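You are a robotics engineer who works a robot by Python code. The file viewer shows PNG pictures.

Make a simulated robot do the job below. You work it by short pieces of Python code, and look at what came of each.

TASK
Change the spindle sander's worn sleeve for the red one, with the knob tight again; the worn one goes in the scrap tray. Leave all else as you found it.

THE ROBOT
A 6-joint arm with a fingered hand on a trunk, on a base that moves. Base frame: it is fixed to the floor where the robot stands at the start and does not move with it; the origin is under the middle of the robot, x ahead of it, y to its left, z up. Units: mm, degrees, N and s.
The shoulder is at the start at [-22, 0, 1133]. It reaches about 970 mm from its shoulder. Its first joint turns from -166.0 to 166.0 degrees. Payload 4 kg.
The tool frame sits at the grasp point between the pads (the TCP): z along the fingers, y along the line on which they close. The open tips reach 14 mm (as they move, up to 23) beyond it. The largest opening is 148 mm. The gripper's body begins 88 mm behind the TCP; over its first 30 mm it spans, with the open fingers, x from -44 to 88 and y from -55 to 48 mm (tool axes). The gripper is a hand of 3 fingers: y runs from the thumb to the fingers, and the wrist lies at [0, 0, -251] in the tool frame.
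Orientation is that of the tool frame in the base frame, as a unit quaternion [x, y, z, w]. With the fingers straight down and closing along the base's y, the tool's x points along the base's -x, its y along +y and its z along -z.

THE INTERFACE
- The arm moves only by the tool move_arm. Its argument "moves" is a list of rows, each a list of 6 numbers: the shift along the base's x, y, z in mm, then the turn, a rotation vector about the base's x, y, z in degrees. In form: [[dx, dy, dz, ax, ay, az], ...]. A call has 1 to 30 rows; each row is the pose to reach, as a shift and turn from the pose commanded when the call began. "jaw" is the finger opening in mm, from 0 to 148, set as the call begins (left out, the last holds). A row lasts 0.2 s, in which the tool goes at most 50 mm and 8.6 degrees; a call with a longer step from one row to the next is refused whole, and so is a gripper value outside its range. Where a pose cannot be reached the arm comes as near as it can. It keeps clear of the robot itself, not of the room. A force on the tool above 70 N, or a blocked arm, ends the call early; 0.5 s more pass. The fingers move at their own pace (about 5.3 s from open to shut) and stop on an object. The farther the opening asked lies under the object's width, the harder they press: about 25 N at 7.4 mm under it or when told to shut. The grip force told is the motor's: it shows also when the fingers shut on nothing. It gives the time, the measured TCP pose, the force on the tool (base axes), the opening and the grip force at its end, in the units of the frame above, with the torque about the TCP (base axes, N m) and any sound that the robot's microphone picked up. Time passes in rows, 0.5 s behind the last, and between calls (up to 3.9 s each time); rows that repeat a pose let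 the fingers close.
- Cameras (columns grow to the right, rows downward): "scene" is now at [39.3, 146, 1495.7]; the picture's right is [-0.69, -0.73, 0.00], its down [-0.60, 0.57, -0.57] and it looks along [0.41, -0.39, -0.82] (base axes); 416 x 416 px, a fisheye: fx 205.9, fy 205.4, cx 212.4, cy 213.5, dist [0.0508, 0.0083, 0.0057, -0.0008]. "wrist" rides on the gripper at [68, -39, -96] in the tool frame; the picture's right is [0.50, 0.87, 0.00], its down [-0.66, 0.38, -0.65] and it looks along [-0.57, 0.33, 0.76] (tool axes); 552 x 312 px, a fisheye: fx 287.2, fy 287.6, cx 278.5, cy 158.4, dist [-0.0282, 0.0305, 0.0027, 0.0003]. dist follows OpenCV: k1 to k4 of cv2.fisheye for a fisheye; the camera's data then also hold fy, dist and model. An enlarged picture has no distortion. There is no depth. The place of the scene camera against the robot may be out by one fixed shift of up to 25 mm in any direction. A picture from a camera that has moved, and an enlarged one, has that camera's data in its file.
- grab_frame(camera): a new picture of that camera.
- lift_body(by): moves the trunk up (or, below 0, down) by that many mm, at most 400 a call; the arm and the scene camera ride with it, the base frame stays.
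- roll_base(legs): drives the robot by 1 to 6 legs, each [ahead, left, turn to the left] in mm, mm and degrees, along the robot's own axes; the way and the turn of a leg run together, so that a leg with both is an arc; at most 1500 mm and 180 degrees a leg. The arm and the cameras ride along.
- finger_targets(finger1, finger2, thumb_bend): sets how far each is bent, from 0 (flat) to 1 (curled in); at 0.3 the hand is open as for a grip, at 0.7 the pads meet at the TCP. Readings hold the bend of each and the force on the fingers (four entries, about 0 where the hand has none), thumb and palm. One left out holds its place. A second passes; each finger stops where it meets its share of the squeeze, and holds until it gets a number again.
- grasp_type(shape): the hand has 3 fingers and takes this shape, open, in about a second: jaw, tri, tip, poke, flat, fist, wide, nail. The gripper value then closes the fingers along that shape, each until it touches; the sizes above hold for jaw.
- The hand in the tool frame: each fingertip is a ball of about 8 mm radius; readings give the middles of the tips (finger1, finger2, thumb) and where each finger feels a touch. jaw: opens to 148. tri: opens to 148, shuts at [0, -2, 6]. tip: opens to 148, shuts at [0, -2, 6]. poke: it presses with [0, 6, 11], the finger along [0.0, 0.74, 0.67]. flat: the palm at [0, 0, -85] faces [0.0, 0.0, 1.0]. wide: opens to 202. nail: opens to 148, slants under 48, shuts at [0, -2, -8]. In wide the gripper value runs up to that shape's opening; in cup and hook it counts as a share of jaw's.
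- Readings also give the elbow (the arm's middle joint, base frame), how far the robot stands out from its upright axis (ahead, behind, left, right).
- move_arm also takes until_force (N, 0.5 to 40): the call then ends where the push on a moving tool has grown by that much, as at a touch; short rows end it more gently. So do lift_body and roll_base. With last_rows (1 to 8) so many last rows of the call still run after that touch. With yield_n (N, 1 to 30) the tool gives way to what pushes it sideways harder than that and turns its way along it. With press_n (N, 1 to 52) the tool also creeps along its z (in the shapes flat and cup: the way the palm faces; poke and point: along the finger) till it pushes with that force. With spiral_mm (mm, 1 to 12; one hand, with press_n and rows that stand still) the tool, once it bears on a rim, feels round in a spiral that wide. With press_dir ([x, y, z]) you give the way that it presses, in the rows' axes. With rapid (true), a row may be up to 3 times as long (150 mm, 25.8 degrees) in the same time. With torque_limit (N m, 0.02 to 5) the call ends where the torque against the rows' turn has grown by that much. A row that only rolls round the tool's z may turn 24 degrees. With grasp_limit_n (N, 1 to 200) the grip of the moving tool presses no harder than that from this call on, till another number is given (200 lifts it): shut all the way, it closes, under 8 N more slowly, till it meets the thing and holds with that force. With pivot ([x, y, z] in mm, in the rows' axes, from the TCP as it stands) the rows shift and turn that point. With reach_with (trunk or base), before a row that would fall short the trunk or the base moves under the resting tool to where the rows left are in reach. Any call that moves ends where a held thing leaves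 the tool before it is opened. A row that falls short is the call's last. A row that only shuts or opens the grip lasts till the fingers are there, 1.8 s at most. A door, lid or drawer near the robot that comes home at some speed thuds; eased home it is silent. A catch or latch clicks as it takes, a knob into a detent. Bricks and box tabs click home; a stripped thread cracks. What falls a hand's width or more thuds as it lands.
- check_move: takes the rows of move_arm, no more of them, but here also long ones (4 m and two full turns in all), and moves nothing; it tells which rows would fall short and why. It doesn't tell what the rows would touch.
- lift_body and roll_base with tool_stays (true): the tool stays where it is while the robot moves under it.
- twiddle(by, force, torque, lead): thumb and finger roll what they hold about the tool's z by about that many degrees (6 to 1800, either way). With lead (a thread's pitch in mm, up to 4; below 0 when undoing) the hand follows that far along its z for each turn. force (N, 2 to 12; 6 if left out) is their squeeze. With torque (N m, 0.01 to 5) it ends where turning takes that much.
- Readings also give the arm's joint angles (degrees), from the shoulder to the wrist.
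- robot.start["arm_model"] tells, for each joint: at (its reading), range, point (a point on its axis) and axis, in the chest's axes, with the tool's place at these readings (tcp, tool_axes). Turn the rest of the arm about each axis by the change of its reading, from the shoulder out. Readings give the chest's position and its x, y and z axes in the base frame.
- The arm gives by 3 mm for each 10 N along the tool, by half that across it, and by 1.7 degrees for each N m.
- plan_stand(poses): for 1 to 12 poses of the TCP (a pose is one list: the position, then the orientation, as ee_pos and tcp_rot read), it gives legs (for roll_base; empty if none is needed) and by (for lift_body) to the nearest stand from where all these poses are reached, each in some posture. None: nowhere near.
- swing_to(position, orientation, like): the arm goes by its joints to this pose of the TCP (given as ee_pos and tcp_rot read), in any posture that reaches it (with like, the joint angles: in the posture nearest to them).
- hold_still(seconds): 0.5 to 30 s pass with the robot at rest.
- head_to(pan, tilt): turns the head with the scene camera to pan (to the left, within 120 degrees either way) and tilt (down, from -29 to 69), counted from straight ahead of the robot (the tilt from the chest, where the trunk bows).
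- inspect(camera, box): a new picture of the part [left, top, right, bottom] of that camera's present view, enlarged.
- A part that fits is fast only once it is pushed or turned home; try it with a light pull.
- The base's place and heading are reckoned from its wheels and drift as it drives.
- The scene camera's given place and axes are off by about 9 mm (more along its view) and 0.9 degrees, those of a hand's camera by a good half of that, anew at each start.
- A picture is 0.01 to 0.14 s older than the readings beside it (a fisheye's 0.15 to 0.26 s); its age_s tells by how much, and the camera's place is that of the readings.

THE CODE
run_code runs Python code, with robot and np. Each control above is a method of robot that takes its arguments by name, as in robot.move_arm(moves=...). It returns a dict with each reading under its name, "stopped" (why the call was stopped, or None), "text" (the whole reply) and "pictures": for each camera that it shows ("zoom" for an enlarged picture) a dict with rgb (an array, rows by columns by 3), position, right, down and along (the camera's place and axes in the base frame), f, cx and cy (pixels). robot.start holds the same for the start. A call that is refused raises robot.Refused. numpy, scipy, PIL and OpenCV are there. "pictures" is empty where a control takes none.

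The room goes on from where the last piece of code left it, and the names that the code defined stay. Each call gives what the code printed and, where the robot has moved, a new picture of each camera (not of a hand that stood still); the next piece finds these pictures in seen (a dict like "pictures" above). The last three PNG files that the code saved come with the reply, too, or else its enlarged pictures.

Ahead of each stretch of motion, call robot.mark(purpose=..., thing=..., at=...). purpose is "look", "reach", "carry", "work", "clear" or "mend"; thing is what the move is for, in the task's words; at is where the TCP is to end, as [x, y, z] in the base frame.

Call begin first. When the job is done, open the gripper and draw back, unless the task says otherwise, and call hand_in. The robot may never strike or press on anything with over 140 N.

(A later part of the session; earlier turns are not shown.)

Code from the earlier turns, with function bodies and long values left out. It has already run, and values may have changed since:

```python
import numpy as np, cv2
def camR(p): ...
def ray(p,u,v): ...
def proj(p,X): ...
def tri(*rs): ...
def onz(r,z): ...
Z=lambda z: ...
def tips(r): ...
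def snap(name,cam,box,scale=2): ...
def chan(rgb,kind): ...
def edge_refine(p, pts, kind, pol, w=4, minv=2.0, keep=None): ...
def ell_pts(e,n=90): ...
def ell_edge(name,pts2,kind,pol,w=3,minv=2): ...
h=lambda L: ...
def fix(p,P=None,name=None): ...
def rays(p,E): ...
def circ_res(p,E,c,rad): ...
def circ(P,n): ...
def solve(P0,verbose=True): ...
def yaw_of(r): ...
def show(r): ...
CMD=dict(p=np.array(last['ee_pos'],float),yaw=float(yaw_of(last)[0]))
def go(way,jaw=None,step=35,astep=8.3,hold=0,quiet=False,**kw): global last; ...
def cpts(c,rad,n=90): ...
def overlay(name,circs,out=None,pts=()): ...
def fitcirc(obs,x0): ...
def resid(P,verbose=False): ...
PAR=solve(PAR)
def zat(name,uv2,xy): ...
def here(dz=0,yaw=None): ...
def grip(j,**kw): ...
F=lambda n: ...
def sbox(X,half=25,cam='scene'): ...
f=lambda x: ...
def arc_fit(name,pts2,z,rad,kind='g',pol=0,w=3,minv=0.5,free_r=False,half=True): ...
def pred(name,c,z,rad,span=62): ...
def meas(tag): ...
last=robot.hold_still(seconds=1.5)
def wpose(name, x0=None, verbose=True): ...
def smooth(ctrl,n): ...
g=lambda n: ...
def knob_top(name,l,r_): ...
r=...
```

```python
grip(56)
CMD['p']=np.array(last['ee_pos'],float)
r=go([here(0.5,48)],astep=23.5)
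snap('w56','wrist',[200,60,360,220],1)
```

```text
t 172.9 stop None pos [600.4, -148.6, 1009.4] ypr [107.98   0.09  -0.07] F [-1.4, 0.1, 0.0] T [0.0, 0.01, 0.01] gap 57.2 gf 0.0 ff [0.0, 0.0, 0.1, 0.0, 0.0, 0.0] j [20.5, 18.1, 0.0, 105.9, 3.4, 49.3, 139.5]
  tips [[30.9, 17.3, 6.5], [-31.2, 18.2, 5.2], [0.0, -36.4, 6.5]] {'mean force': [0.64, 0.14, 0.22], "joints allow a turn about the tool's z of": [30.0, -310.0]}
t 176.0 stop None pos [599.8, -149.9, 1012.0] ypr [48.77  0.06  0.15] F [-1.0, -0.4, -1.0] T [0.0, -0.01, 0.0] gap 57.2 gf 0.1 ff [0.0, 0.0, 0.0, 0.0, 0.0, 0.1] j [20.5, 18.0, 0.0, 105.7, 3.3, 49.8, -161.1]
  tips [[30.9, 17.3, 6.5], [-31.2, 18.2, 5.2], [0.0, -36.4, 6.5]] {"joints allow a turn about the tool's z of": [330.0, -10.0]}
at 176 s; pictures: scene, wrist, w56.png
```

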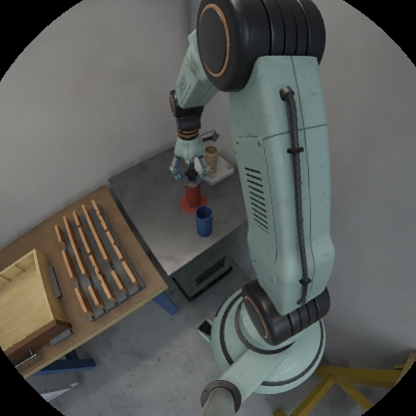

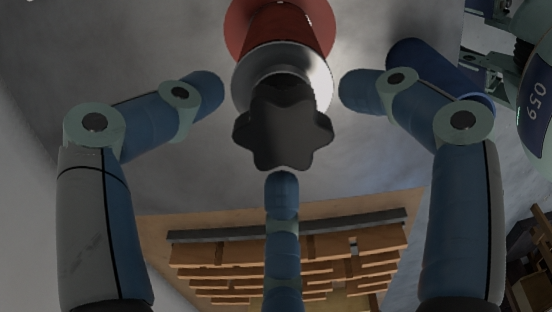

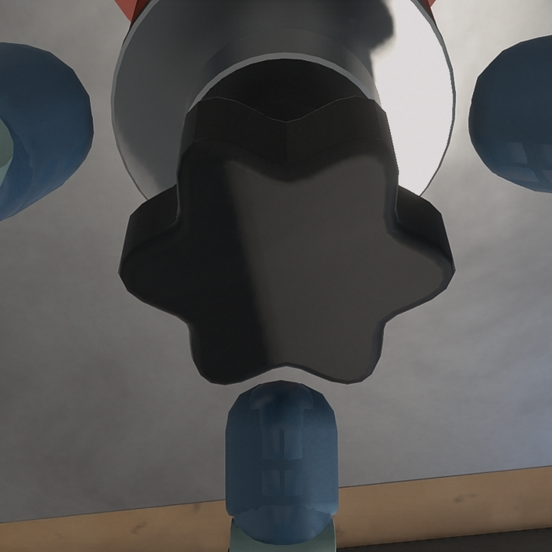

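```python
tin=300; AX=CMD['p'][:2].copy()
for i in range(3):
    if i:
        grip(56,quiet=True); go([here(0,48)],astep=23.5,quiet=True)
    grip(22,quiet=True)
    r=go([here(-1.15,-252)],astep=20 if i<2 else 14,torque_limit=0.35); tin+=48-CMD['yaw']
    if r['stopped']: break
print(tin)
snap('w57','wrist',[200,60,360,220],1); snap('s57','scene',[168,155,218,205])
```

```text
t 181.7 stop None pos [600.5, -148.8, 1009.8] ypr [108.39   0.     0.  ] F [-0.8, -0.4, -1.7] T [0.02, -0.02, 0.06] gap 36.8 gf 25.0 ff [21.3, 22.1, 0.0, 0.0, 21.0, 0.0] j [20.4, 18.0, 0.0, 106.0, 3.3, 49.4, 139.3]
  tips [[21.1, 12.2, 5.0], [-21.6, 12.0, 4.8], [-0.2, -23.8, 5.6]] {'touch': [[17.1, 9.2, 5.8], [-17.2, 8.6, 5.3], [-0.7, -18.6, 5.4]], "joints allow a turn about the tool's z of": [30.0, -310.0]}
t 191.0 stop None pos [599.9, -149.5, 1009.1] ypr [108.14  -0.13  -0.19] F [1.2, 3.9, -0.2] T [-0.03, -0.03, 0.07] gap 33.0 gf 24.9 ff [22.2, 22.4, 0.0, 0.0, 24.0, 0.1] j [20.5, 18.1, 0.0, 106.2, 3.7, 49.1, 139.1]
  tips [[21.2, 12.8, 4.5], [-21.4, 10.8, 5.0], [0.2, -22.7, 6.2]] {'touch': [[17.0, 10.1, 5.4], [-17.0, 8.5, 5.0], [0.5, -18.5, 6.3]], "joints allow a turn about the tool's z of": [30.0, -310.0]}
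t 201.7 stop None pos [600.2, -149.1, 1007.5] ypr [108.39  -0.13  -0.19] F [1.6, 1.8, -0.3] T [-0.01, -0.02, 0.07] gap 33.3 gf 24.6 ff [21.7, 22.3, 0.0, 0.1, 24.8, 0.0] j [20.5, 18.1, 0.0, 106.2, 3.6, 49.0, 138.9]
  tips [[21.3, 11.4, 5.2], [-20.1, 12.5, 5.0], [-0.4, -23.1, 5.1]] {'touch': [[17.3, 10.0, 5.3], [-15.6, 10.6, 5.0], [-0.2, -18.6, 5.5]], "joints allow a turn about the tool's z of": [30.0, -310.0]}
1200.0
at 202 s; pictures: scene, wrist, w57.png, s57.png
```

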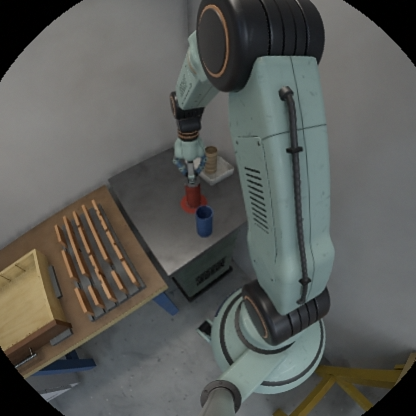

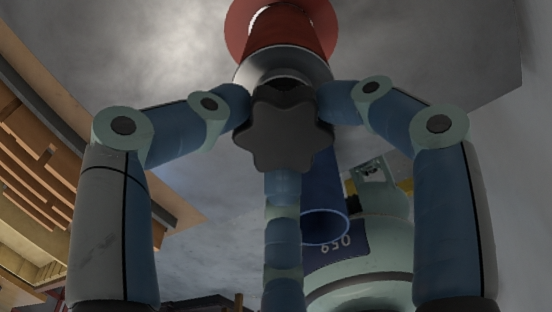

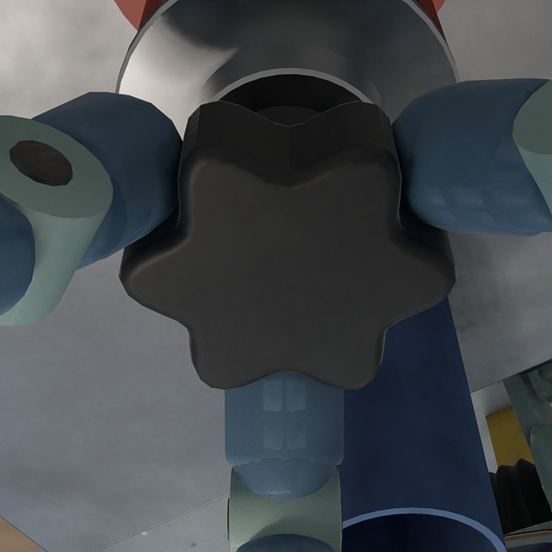

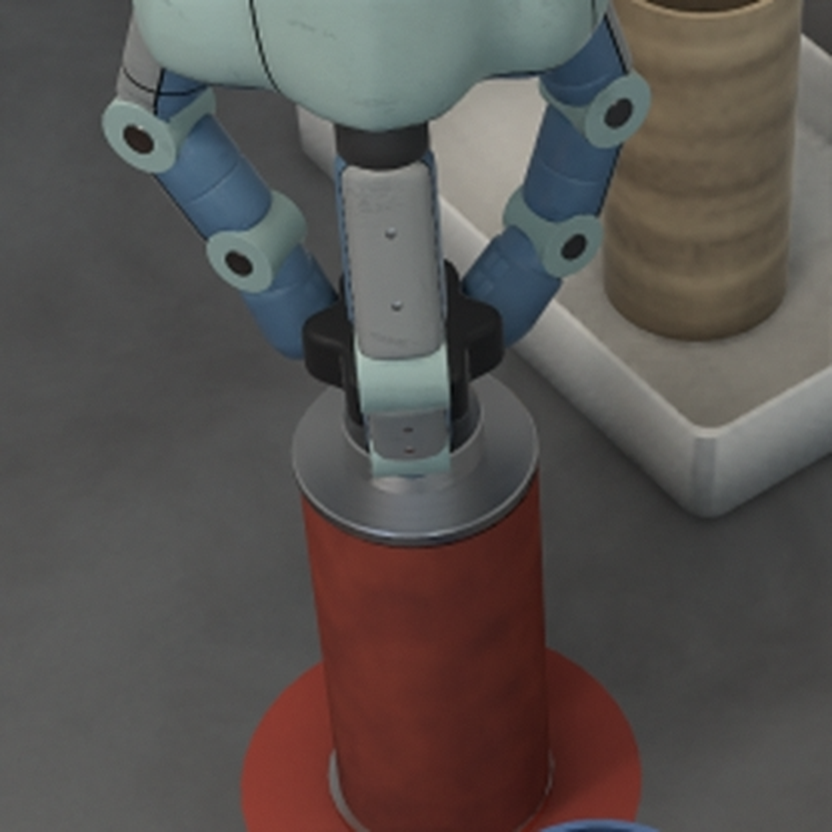

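```python
grip(56,quiet=True); go([(CMD['p'][0]+.2,CMD['p'][1]+.3,CMD['p'][2],48)],astep=23.5,quiet=True)
grip(22)
r=go([here(-0.9,-222)],astep=9,torque_limit=0.4); tin+=48-CMD['yaw']; print(tin)
snap('w58','wrist',[200,60,360,220],1); snap('s58','scene',[168,155,218,205])
```

```text
t 207.8 stop None pos [601.3, -151.1, 1007.9] ypr [48.41  0.1   0.05] F [0.1, -0.7, 0.0] T [-0.03, -0.01, 0.0] gap 32.2 gf 18.1 ff [16.8, 15.7, 0.0, 0.1, 17.7, 0.0] j [20.4, 18.2, 0.0, 106.0, 3.2, 49.2, -160.6]
  tips [[21.0, 12.2, 6.6], [-21.1, 12.6, 5.5], [-0.8, -23.5, 6.0]] {'mean force': [0.22, -0.31, 0.37], 'touch': [[16.8, 10.0, 6.2], [-16.2, 9.6, 5.6], [-0.1, -19.4, 5.8]], "joints allow a turn about the tool's z of": [330.0, -10.0]}
t 214.3 stop None pos [599.8, -149.3, 1007.2] ypr [138.16  -0.26  -0.03] F [-2.8, 0.7, -1.0] T [0.05, -0.01, 0.07] gap 32.6 gf 25.2 ff [21.0, 20.4, 0.0, 0.1, 22.3, 0.0] j [20.5, 18.4, 0.0, 106.0, 3.5, 49.2, 109.2]
  tips [[21.5, 11.5, 5.0], [-21.1, 12.6, 5.5], [-0.8, -23.5, 6.0]] {'touch': [[17.1, 9.3, 4.7], [-15.5, 9.3, 5.1], [-0.6, -18.6, 5.7]], "joints allow a turn about the tool's z of": [60.0, -280.0]}
1470.0
at 214 s; pictures: scene, wrist, w58.png, s58.png
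```

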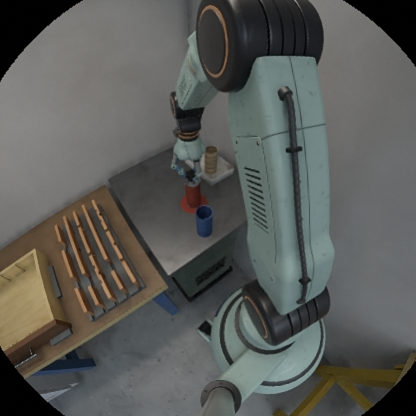

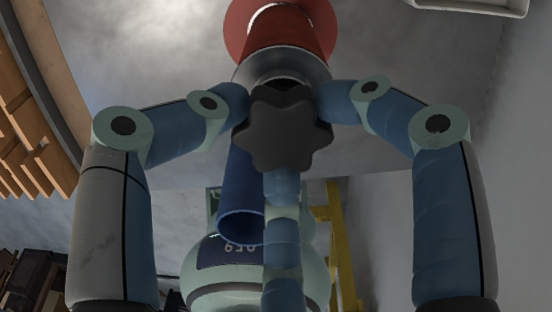

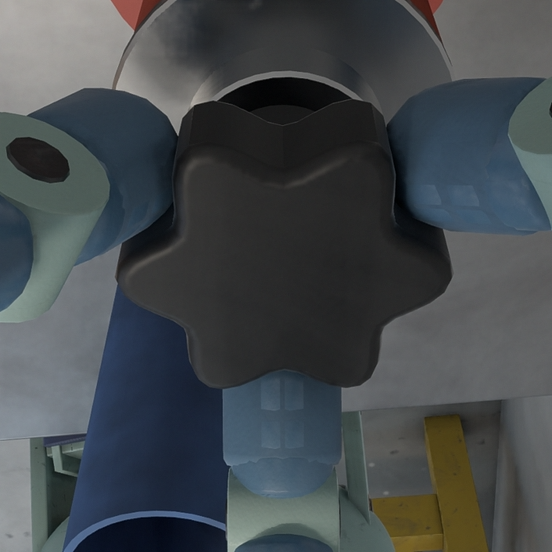

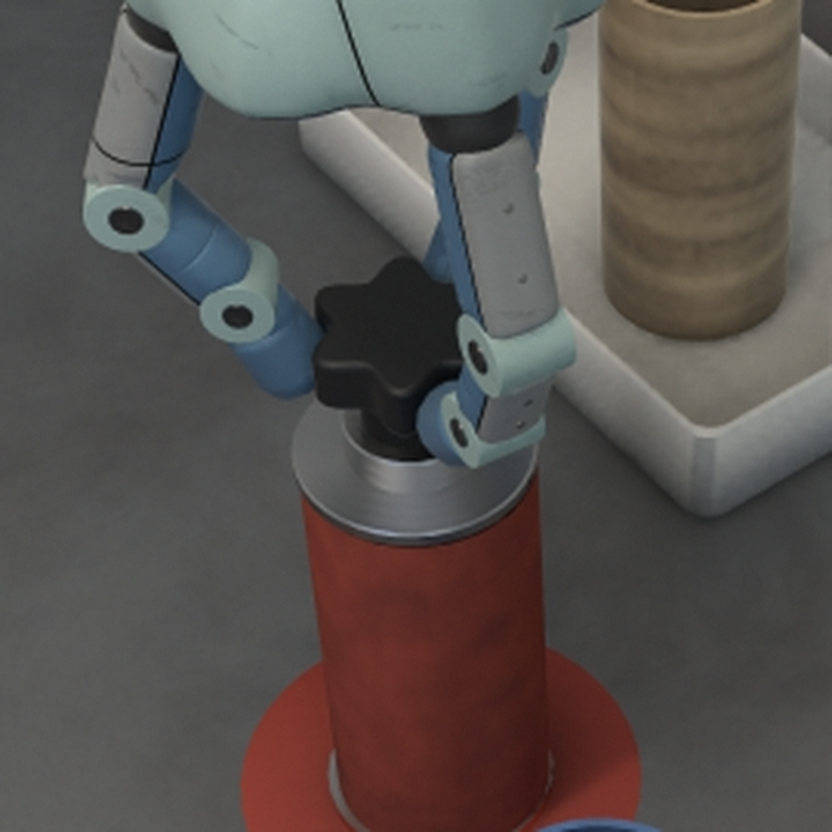

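```python
y0=CMD['yaw']
r=go([here(-0.2,-274)],astep=5,torque_limit=0.6); tin+=y0-CMD['yaw']; print(tin)
snap('w59','wrist',[200,60,360,220],1); snap('s59','scene',[168,155,218,205])
```

```text
t 216.9 stop None pos [599.5, -148.3, 1006.1] ypr [86.51  0.    0.  ] F [-2.4, 2.1, -0.7] T [-0.02, 0.0, 0.24] gap 32.7 gf 25.5 ff [25.7, 21.2, 0.0, 0.1, 25.2, 0.0] j [20.3, 18.3, 0.0, 106.1, 3.2, 48.9, 161.3]
  tips [[22.0, 12.1, 4.8], [-18.8, 13.6, 4.3], [-0.2, -23.8, 5.5]] {'touch': [[18.0, 9.4, 4.9], [-15.1, 10.5, 5.2], [-0.1, -18.5, 5.3]], "joints allow a turn about the tool's z of": [10.0, -330.0]}
1522.0
at 217 s; pictures: scene, wrist, w59.png, s59.png
```

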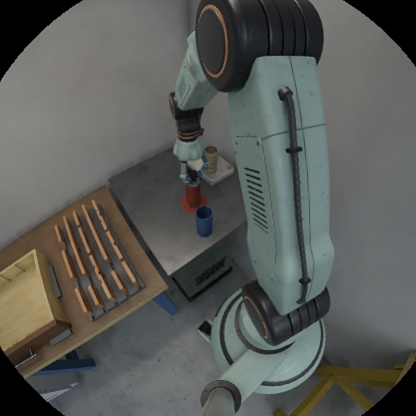

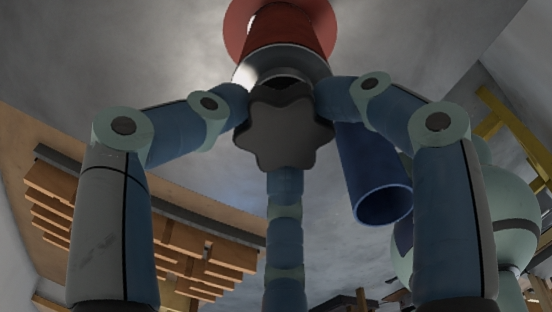

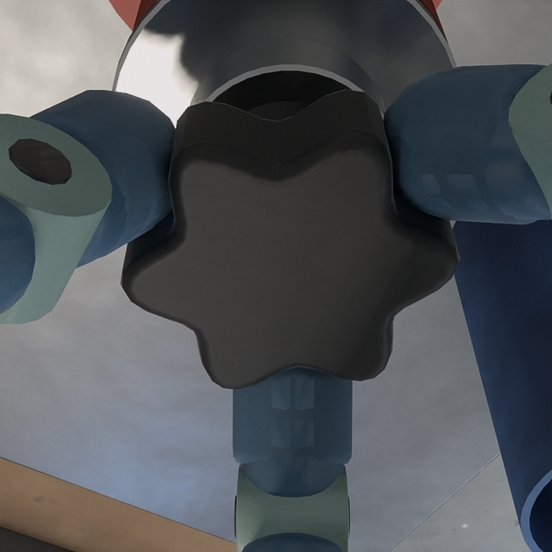

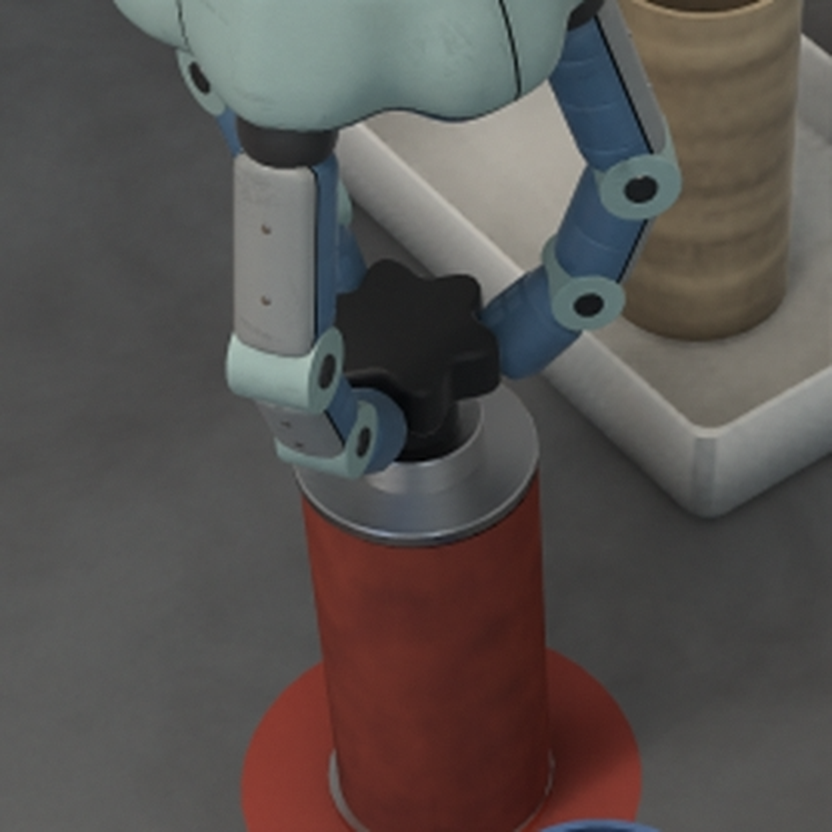

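```python
grip(56,quiet=True); go([(CMD['p'][0]-.3,CMD['p'][1]+.2,CMD['p'][2]+.5,-148.5)],astep=23.5)
snap('w60','wrist',[200,60,360,220],1)
grip(0,hold=5)
r=go([here(0,-178.5)],astep=3,torque_limit=0.9)
snap('w61','wrist',[200,60,360,220],1); snap('s61','scene',[168,155,218,205])
```

```text
t 219.8 stop None pos [599.1, -149.8, 1007.9] ypr [-147.95   -0.14    0.08] F [-1.5, -1.0, -0.5] T [-0.02, -0.01, 0.01] gap 55.9 gf 0.1 ff [0.0, 0.0, 0.1, 0.0, 0.1, 0.0] j [20.4, 18.2, 0.0, 106.2, 3.2, 49.0, 35.6]
  tips [[33.0, 18.4, 6.1], [-30.6, 18.4, 6.5], [0.5, -35.8, 5.7]] {"joints allow a turn about the tool's z of": [130.0, -200.0]}
t 222.1 stop None pos [599.8, -149.7, 1007.0] ypr [-148.2     0.03   -0.11] F [-0.7, 1.3, 0.4] T [0.03, 0.01, -0.01] gap 32.9 gf 17.4 ff [15.7, 14.5, 0.0, 0.0, 17.4, 0.0] j [20.4, 18.2, 0.0, 106.2, 3.3, 49.0, 35.8]
  tips [[21.7, 11.8, 5.1], [-21.6, 12.5, 5.7], [0.2, -22.8, 6.3]] {'mean force': [-0.67, 0.85, 0.08], 'touch': [[16.7, 9.6, 6.7], [-16.8, 9.8, 5.0], [-0.2, -19.1, 6.0]], "joints allow a turn about the tool's z of": [130.0, -200.0]}
t 224.5 stop None pos [598.2, -149.3, 1006.1] ypr [-177.36    0.11    0.12] F [-6.1, -0.5, 0.0] T [0.05, 0.02, 0.5] gap 32.5 gf 24.7 ff [26.4, 22.7, 0.0, 0.0, 27.7, 0.1] j [20.4, 18.1, 0.0, 106.5, 3.3, 48.5, 64.9]
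  tips [[23.5, 10.1, 6.0], [-19.5, 14.0, 5.0], [0.2, -22.8, 6.3]] {'touch': [[19.1, 8.1, 6.1], [-14.5, 11.2, 4.6], [0.9, -18.7, 6.1]], "joints allow a turn about the tool's z of": [100.0, -230.0]}
at 224 s; pictures: scene, wrist, w60.png, w61.png, s61.png
```

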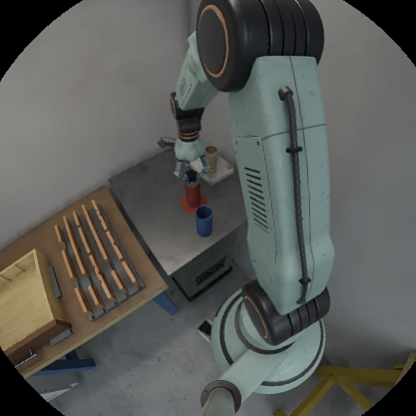

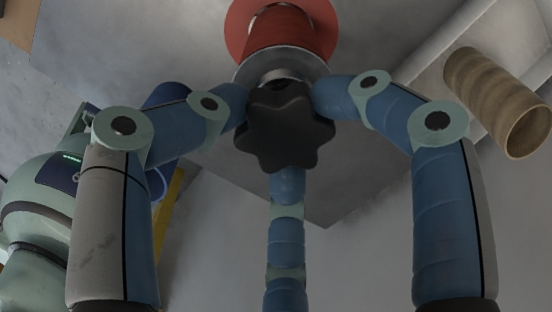

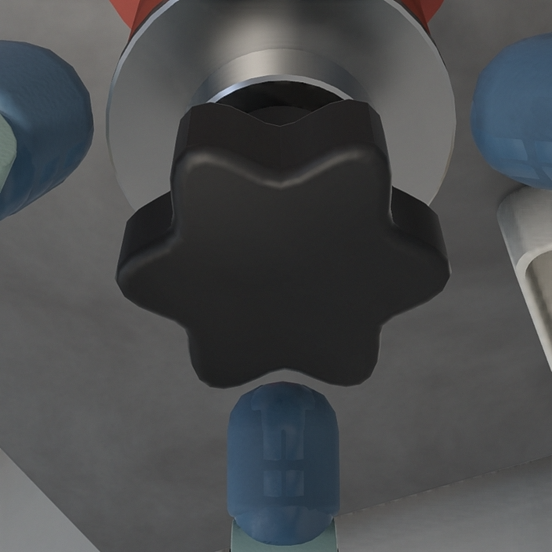

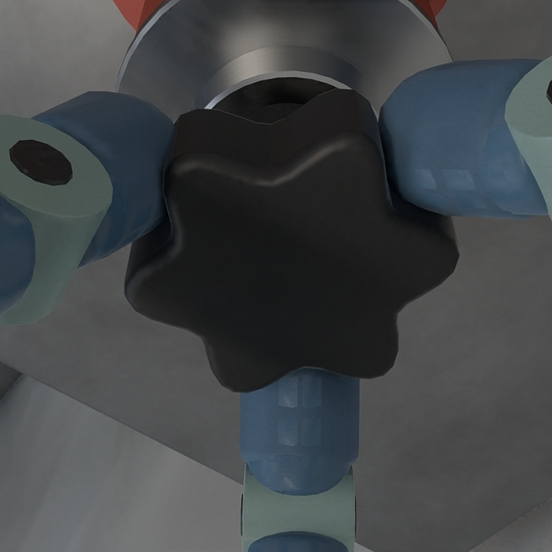

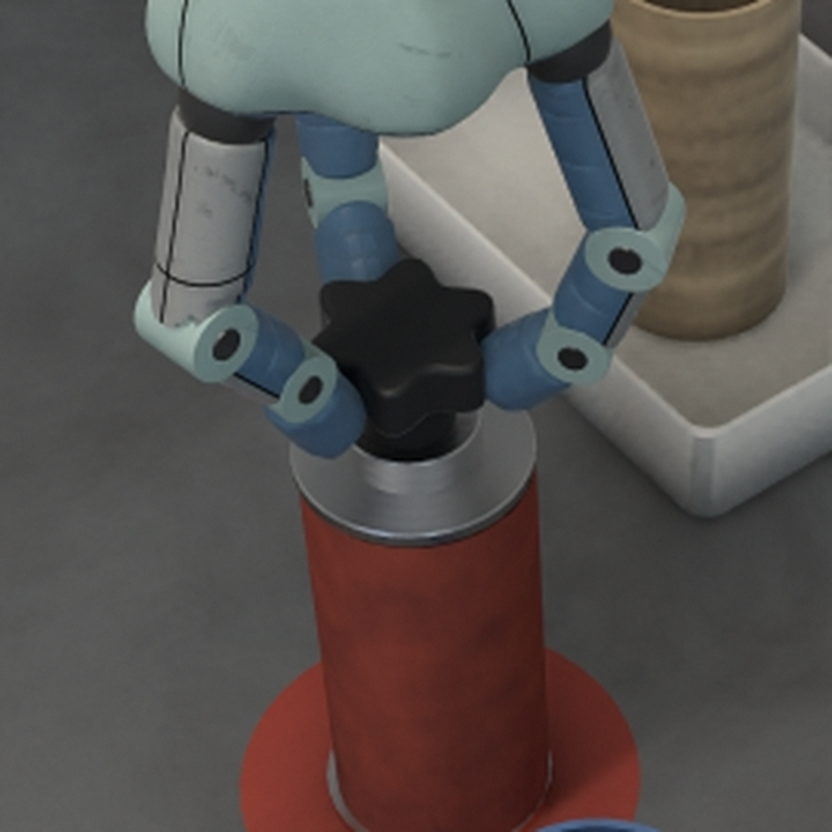

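```python
r=go([here(0,-200.5)],astep=2.5,torque_limit=0.3)
snap('w62','wrist',[200,60,360,220],1); snap('s62','scene',[168,155,218,205])
print(r['text'])
```

```text
t 227.8 stop stopped in row 9: the torque grew by the amount asked; the commanded pose is now the measured one pos [598.7, -150.3, 1007.2] ypr [165.52   0.1   -0.13] F [-0.3, 0.0, 0.0] T [0.0, -0.04, 0.75] gap 32.4 gf 25.1 ff [25.3, 25.2, 0.0, 0.1, 27.3, 0.0] j [20.5, 18.1, 0.0, 106.5, 3.6, 48.7, 81.8]
  tips [[22.3, 10.9, 6.3], [-19.2, 13.4, 4.7], [0.2, -22.8, 6.3]] {'touch': [[17.3, 8.5, 6.1], [-15.5, 10.3, 4.1], [1.2, -18.6, 6.3]], "joints allow a turn about the tool's z of": [90.0, -250.0], 'stopped in row 9': 'the torque grew by the amount asked; the commanded pose is now the measured one'}
time_s: 227.8
ee_pos: [598.7, -150.3, 1007.2]
tcp_rot: [0.992, -0.126, 0.001, -0.001]
ft_force: [-0.3, 0.0, 0.0]
torque: [0.0, -0.04, 0.75]
finger_gap: 32.4
grasp_force: 25.1
shape: jaw
bend: [0.61, 0.62, 0.61]
finger forces: [25.3, 25.2, 0.0, 0.1, 27.3, 0.0]
fingertips: [[22.3, 10.9, 6.3], [-19.2, 13.4, 4.7], [0.2, -22.8, 6.3]]
touch: [[17.3, 8.5, 6.1], [-15.5, 10.3, 4.1], [1.2, -18.6, 6.3]]
joint angles: [20.5, 18.1, 0.0, 106.5, 3.6, 48.7, 81.8]
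elbow: [332.8, -44.8, 1457.5]
joints allow a turn about the tool's z of: [90.0, -250.0]
trunk travel left (down, up): [-282.0, 35.0]
robot x, y, heading: [171.4, 8.4, 0.1]
stands out: [531.0, 272.0, 350.0, 260.0]
chest position: [121.1, 10.1, 1137.5]
chest axes: [[0.9923, 0.0013, -0.1242], [-0.0013, 1.0, 0.0001], [0.1242, 0.0001, 0.9923]]
head pan, tilt: [-43.5, 55.5]
stopped in row 9: the torque grew by the amount asked; the commanded pose is now the measured one
at 228 s; pictures: scene, wrist, w62.png, s62.png
```

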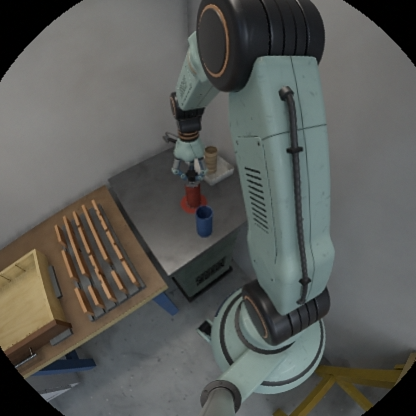

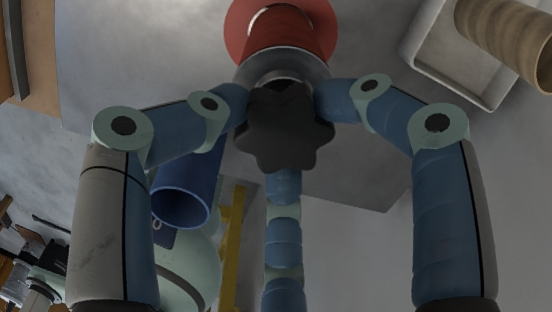

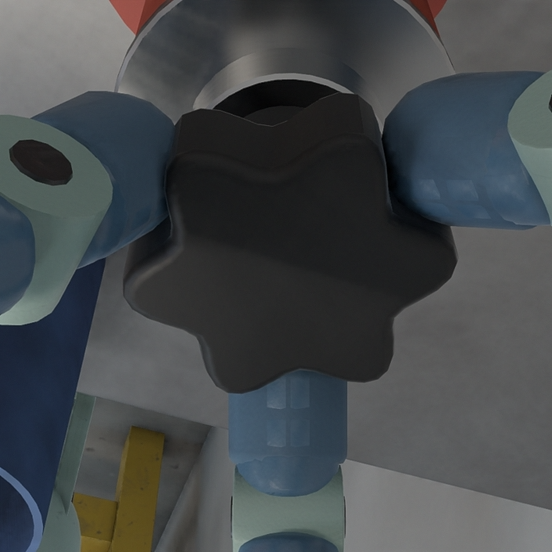

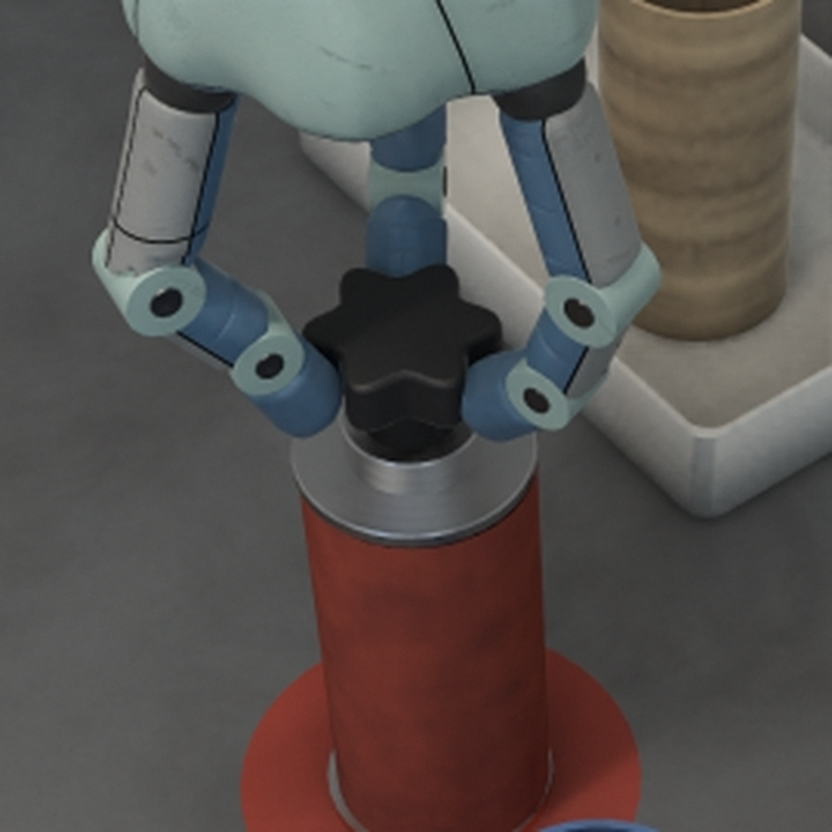

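```python
robot.mark(purpose='clear',thing='knob',at=[520,-170,1170])
grip(62)
y=CMD['yaw']
r=go([here(40)+(13,),(580,-155,1100,y,28),(520,-170,1170,y,25)],jaw=110)
snap('s70','scene',[140,135,275,270]); snap('s71','scene',[168,163,218,213])
bl=arc_fit('s70',pred('s70',PAR['blue'],964.7,25.06,170),964.7,25.06,'g',1,w=2,half=False)
bl0=arc_fit('s2a',pred('s2a',PAR['blue'],964.7,25.06,170),964.7,25.06,'g',1,w=2,half=False)
```

```text
t 229.2 stop None pos [598.5, -150.2, 1007.3] ypr [164.13   0.08  -0.24] F [0.5, -0.7, 0.7] T [-0.02, 0.03, -0.04] gap 62.6 gf 0.0 ff [0.0, 0.0, 0.0, 0.0, 0.1, 0.0] j [20.5, 18.1, 0.0, 106.5, 3.6, 48.7, 83.2]
  tips [[33.6, 18.0, 6.0], [-33.8, 19.8, 5.4], [-0.3, -39.0, 6.4]] {'mean force': [0.08, -0.26, 0.32], "joints allow a turn about the tool's z of": [90.0, -250.0]}
t 231.8 stop None pos [519.7, -169.0, 1169.2] ypr [164.13   0.2   -0.26] F [0.3, -0.6, 0.6] T [0.01, -0.01, 0.03] gap 108.1 gf 0.1 ff [0.1, 0.0, 0.1, 0.0, 0.1, 0.0] j [28.6, -1.1, 0.0, 104.5, 3.9, 70.1, 76.1]
  tips [[53.7, 30.7, 5.5], [-55.5, 31.2, 6.2], [0.3, -63.2, 5.9]] {"joints allow a turn about the tool's z of": [90.0, -240.0]}
s70 z 964.7 -> [477.05 -96.75] 226 mad 0.14
s2a z 964.7 -> [478.2  -95.86] 226 mad 0.05
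at 232 s; pictures: scene, wrist, s70.png, s71.png
```

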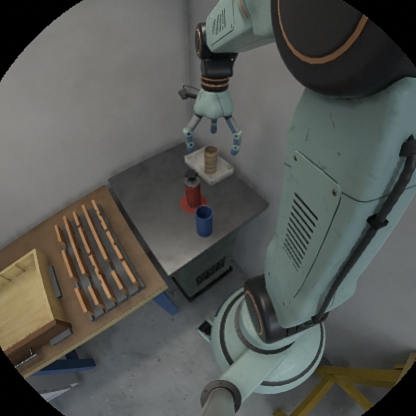

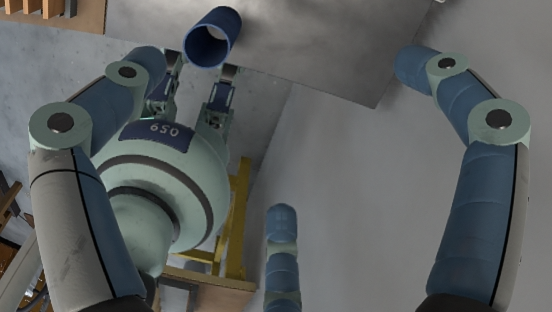

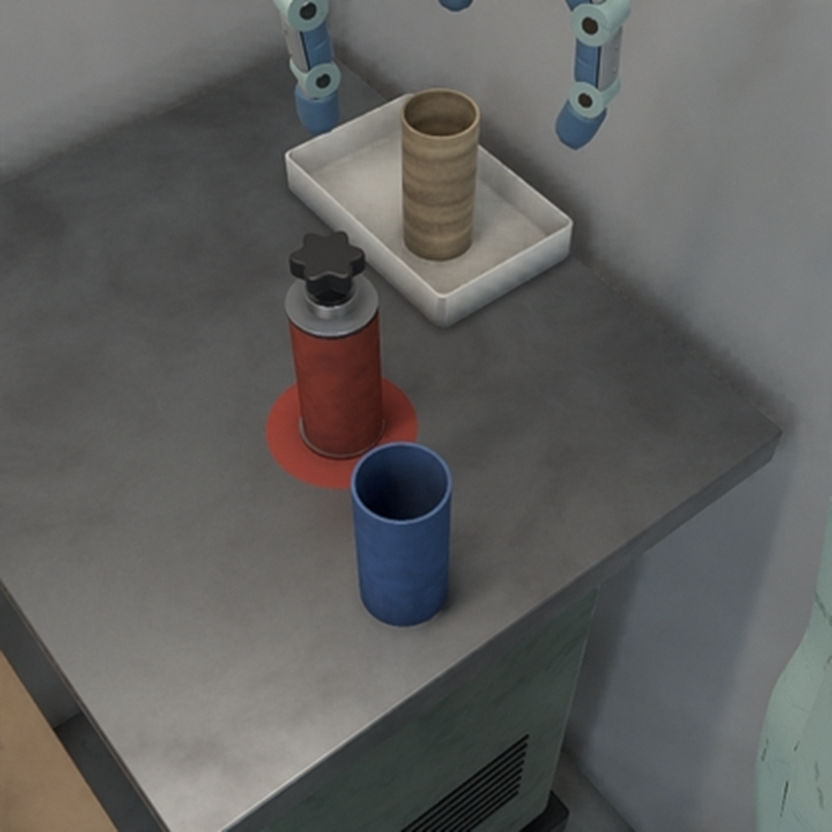

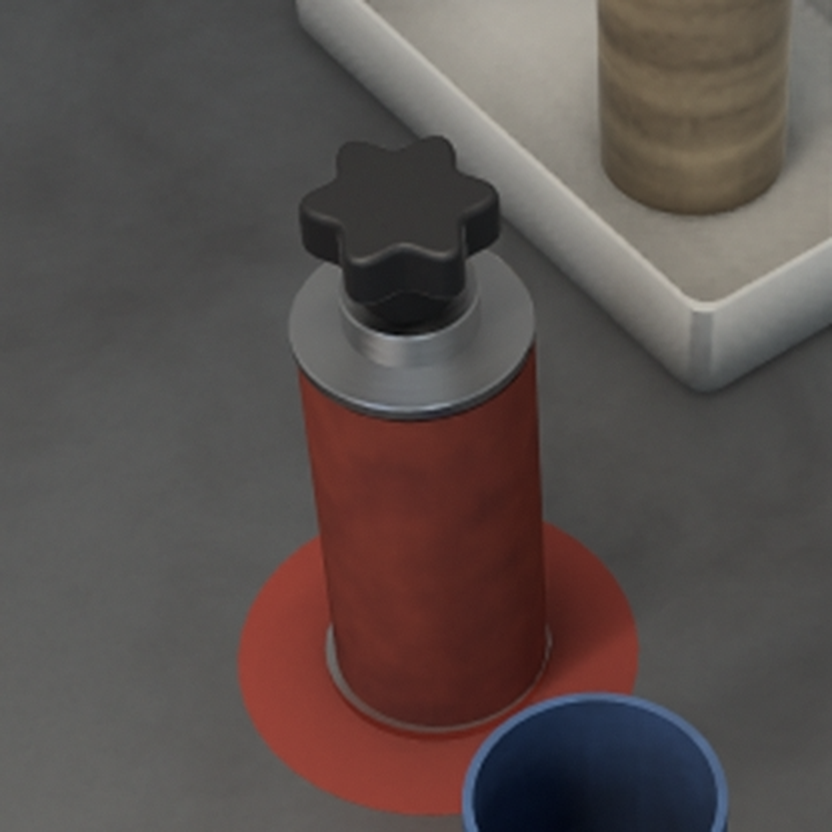

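Request:
hand_in()

```text
Handed in.
```

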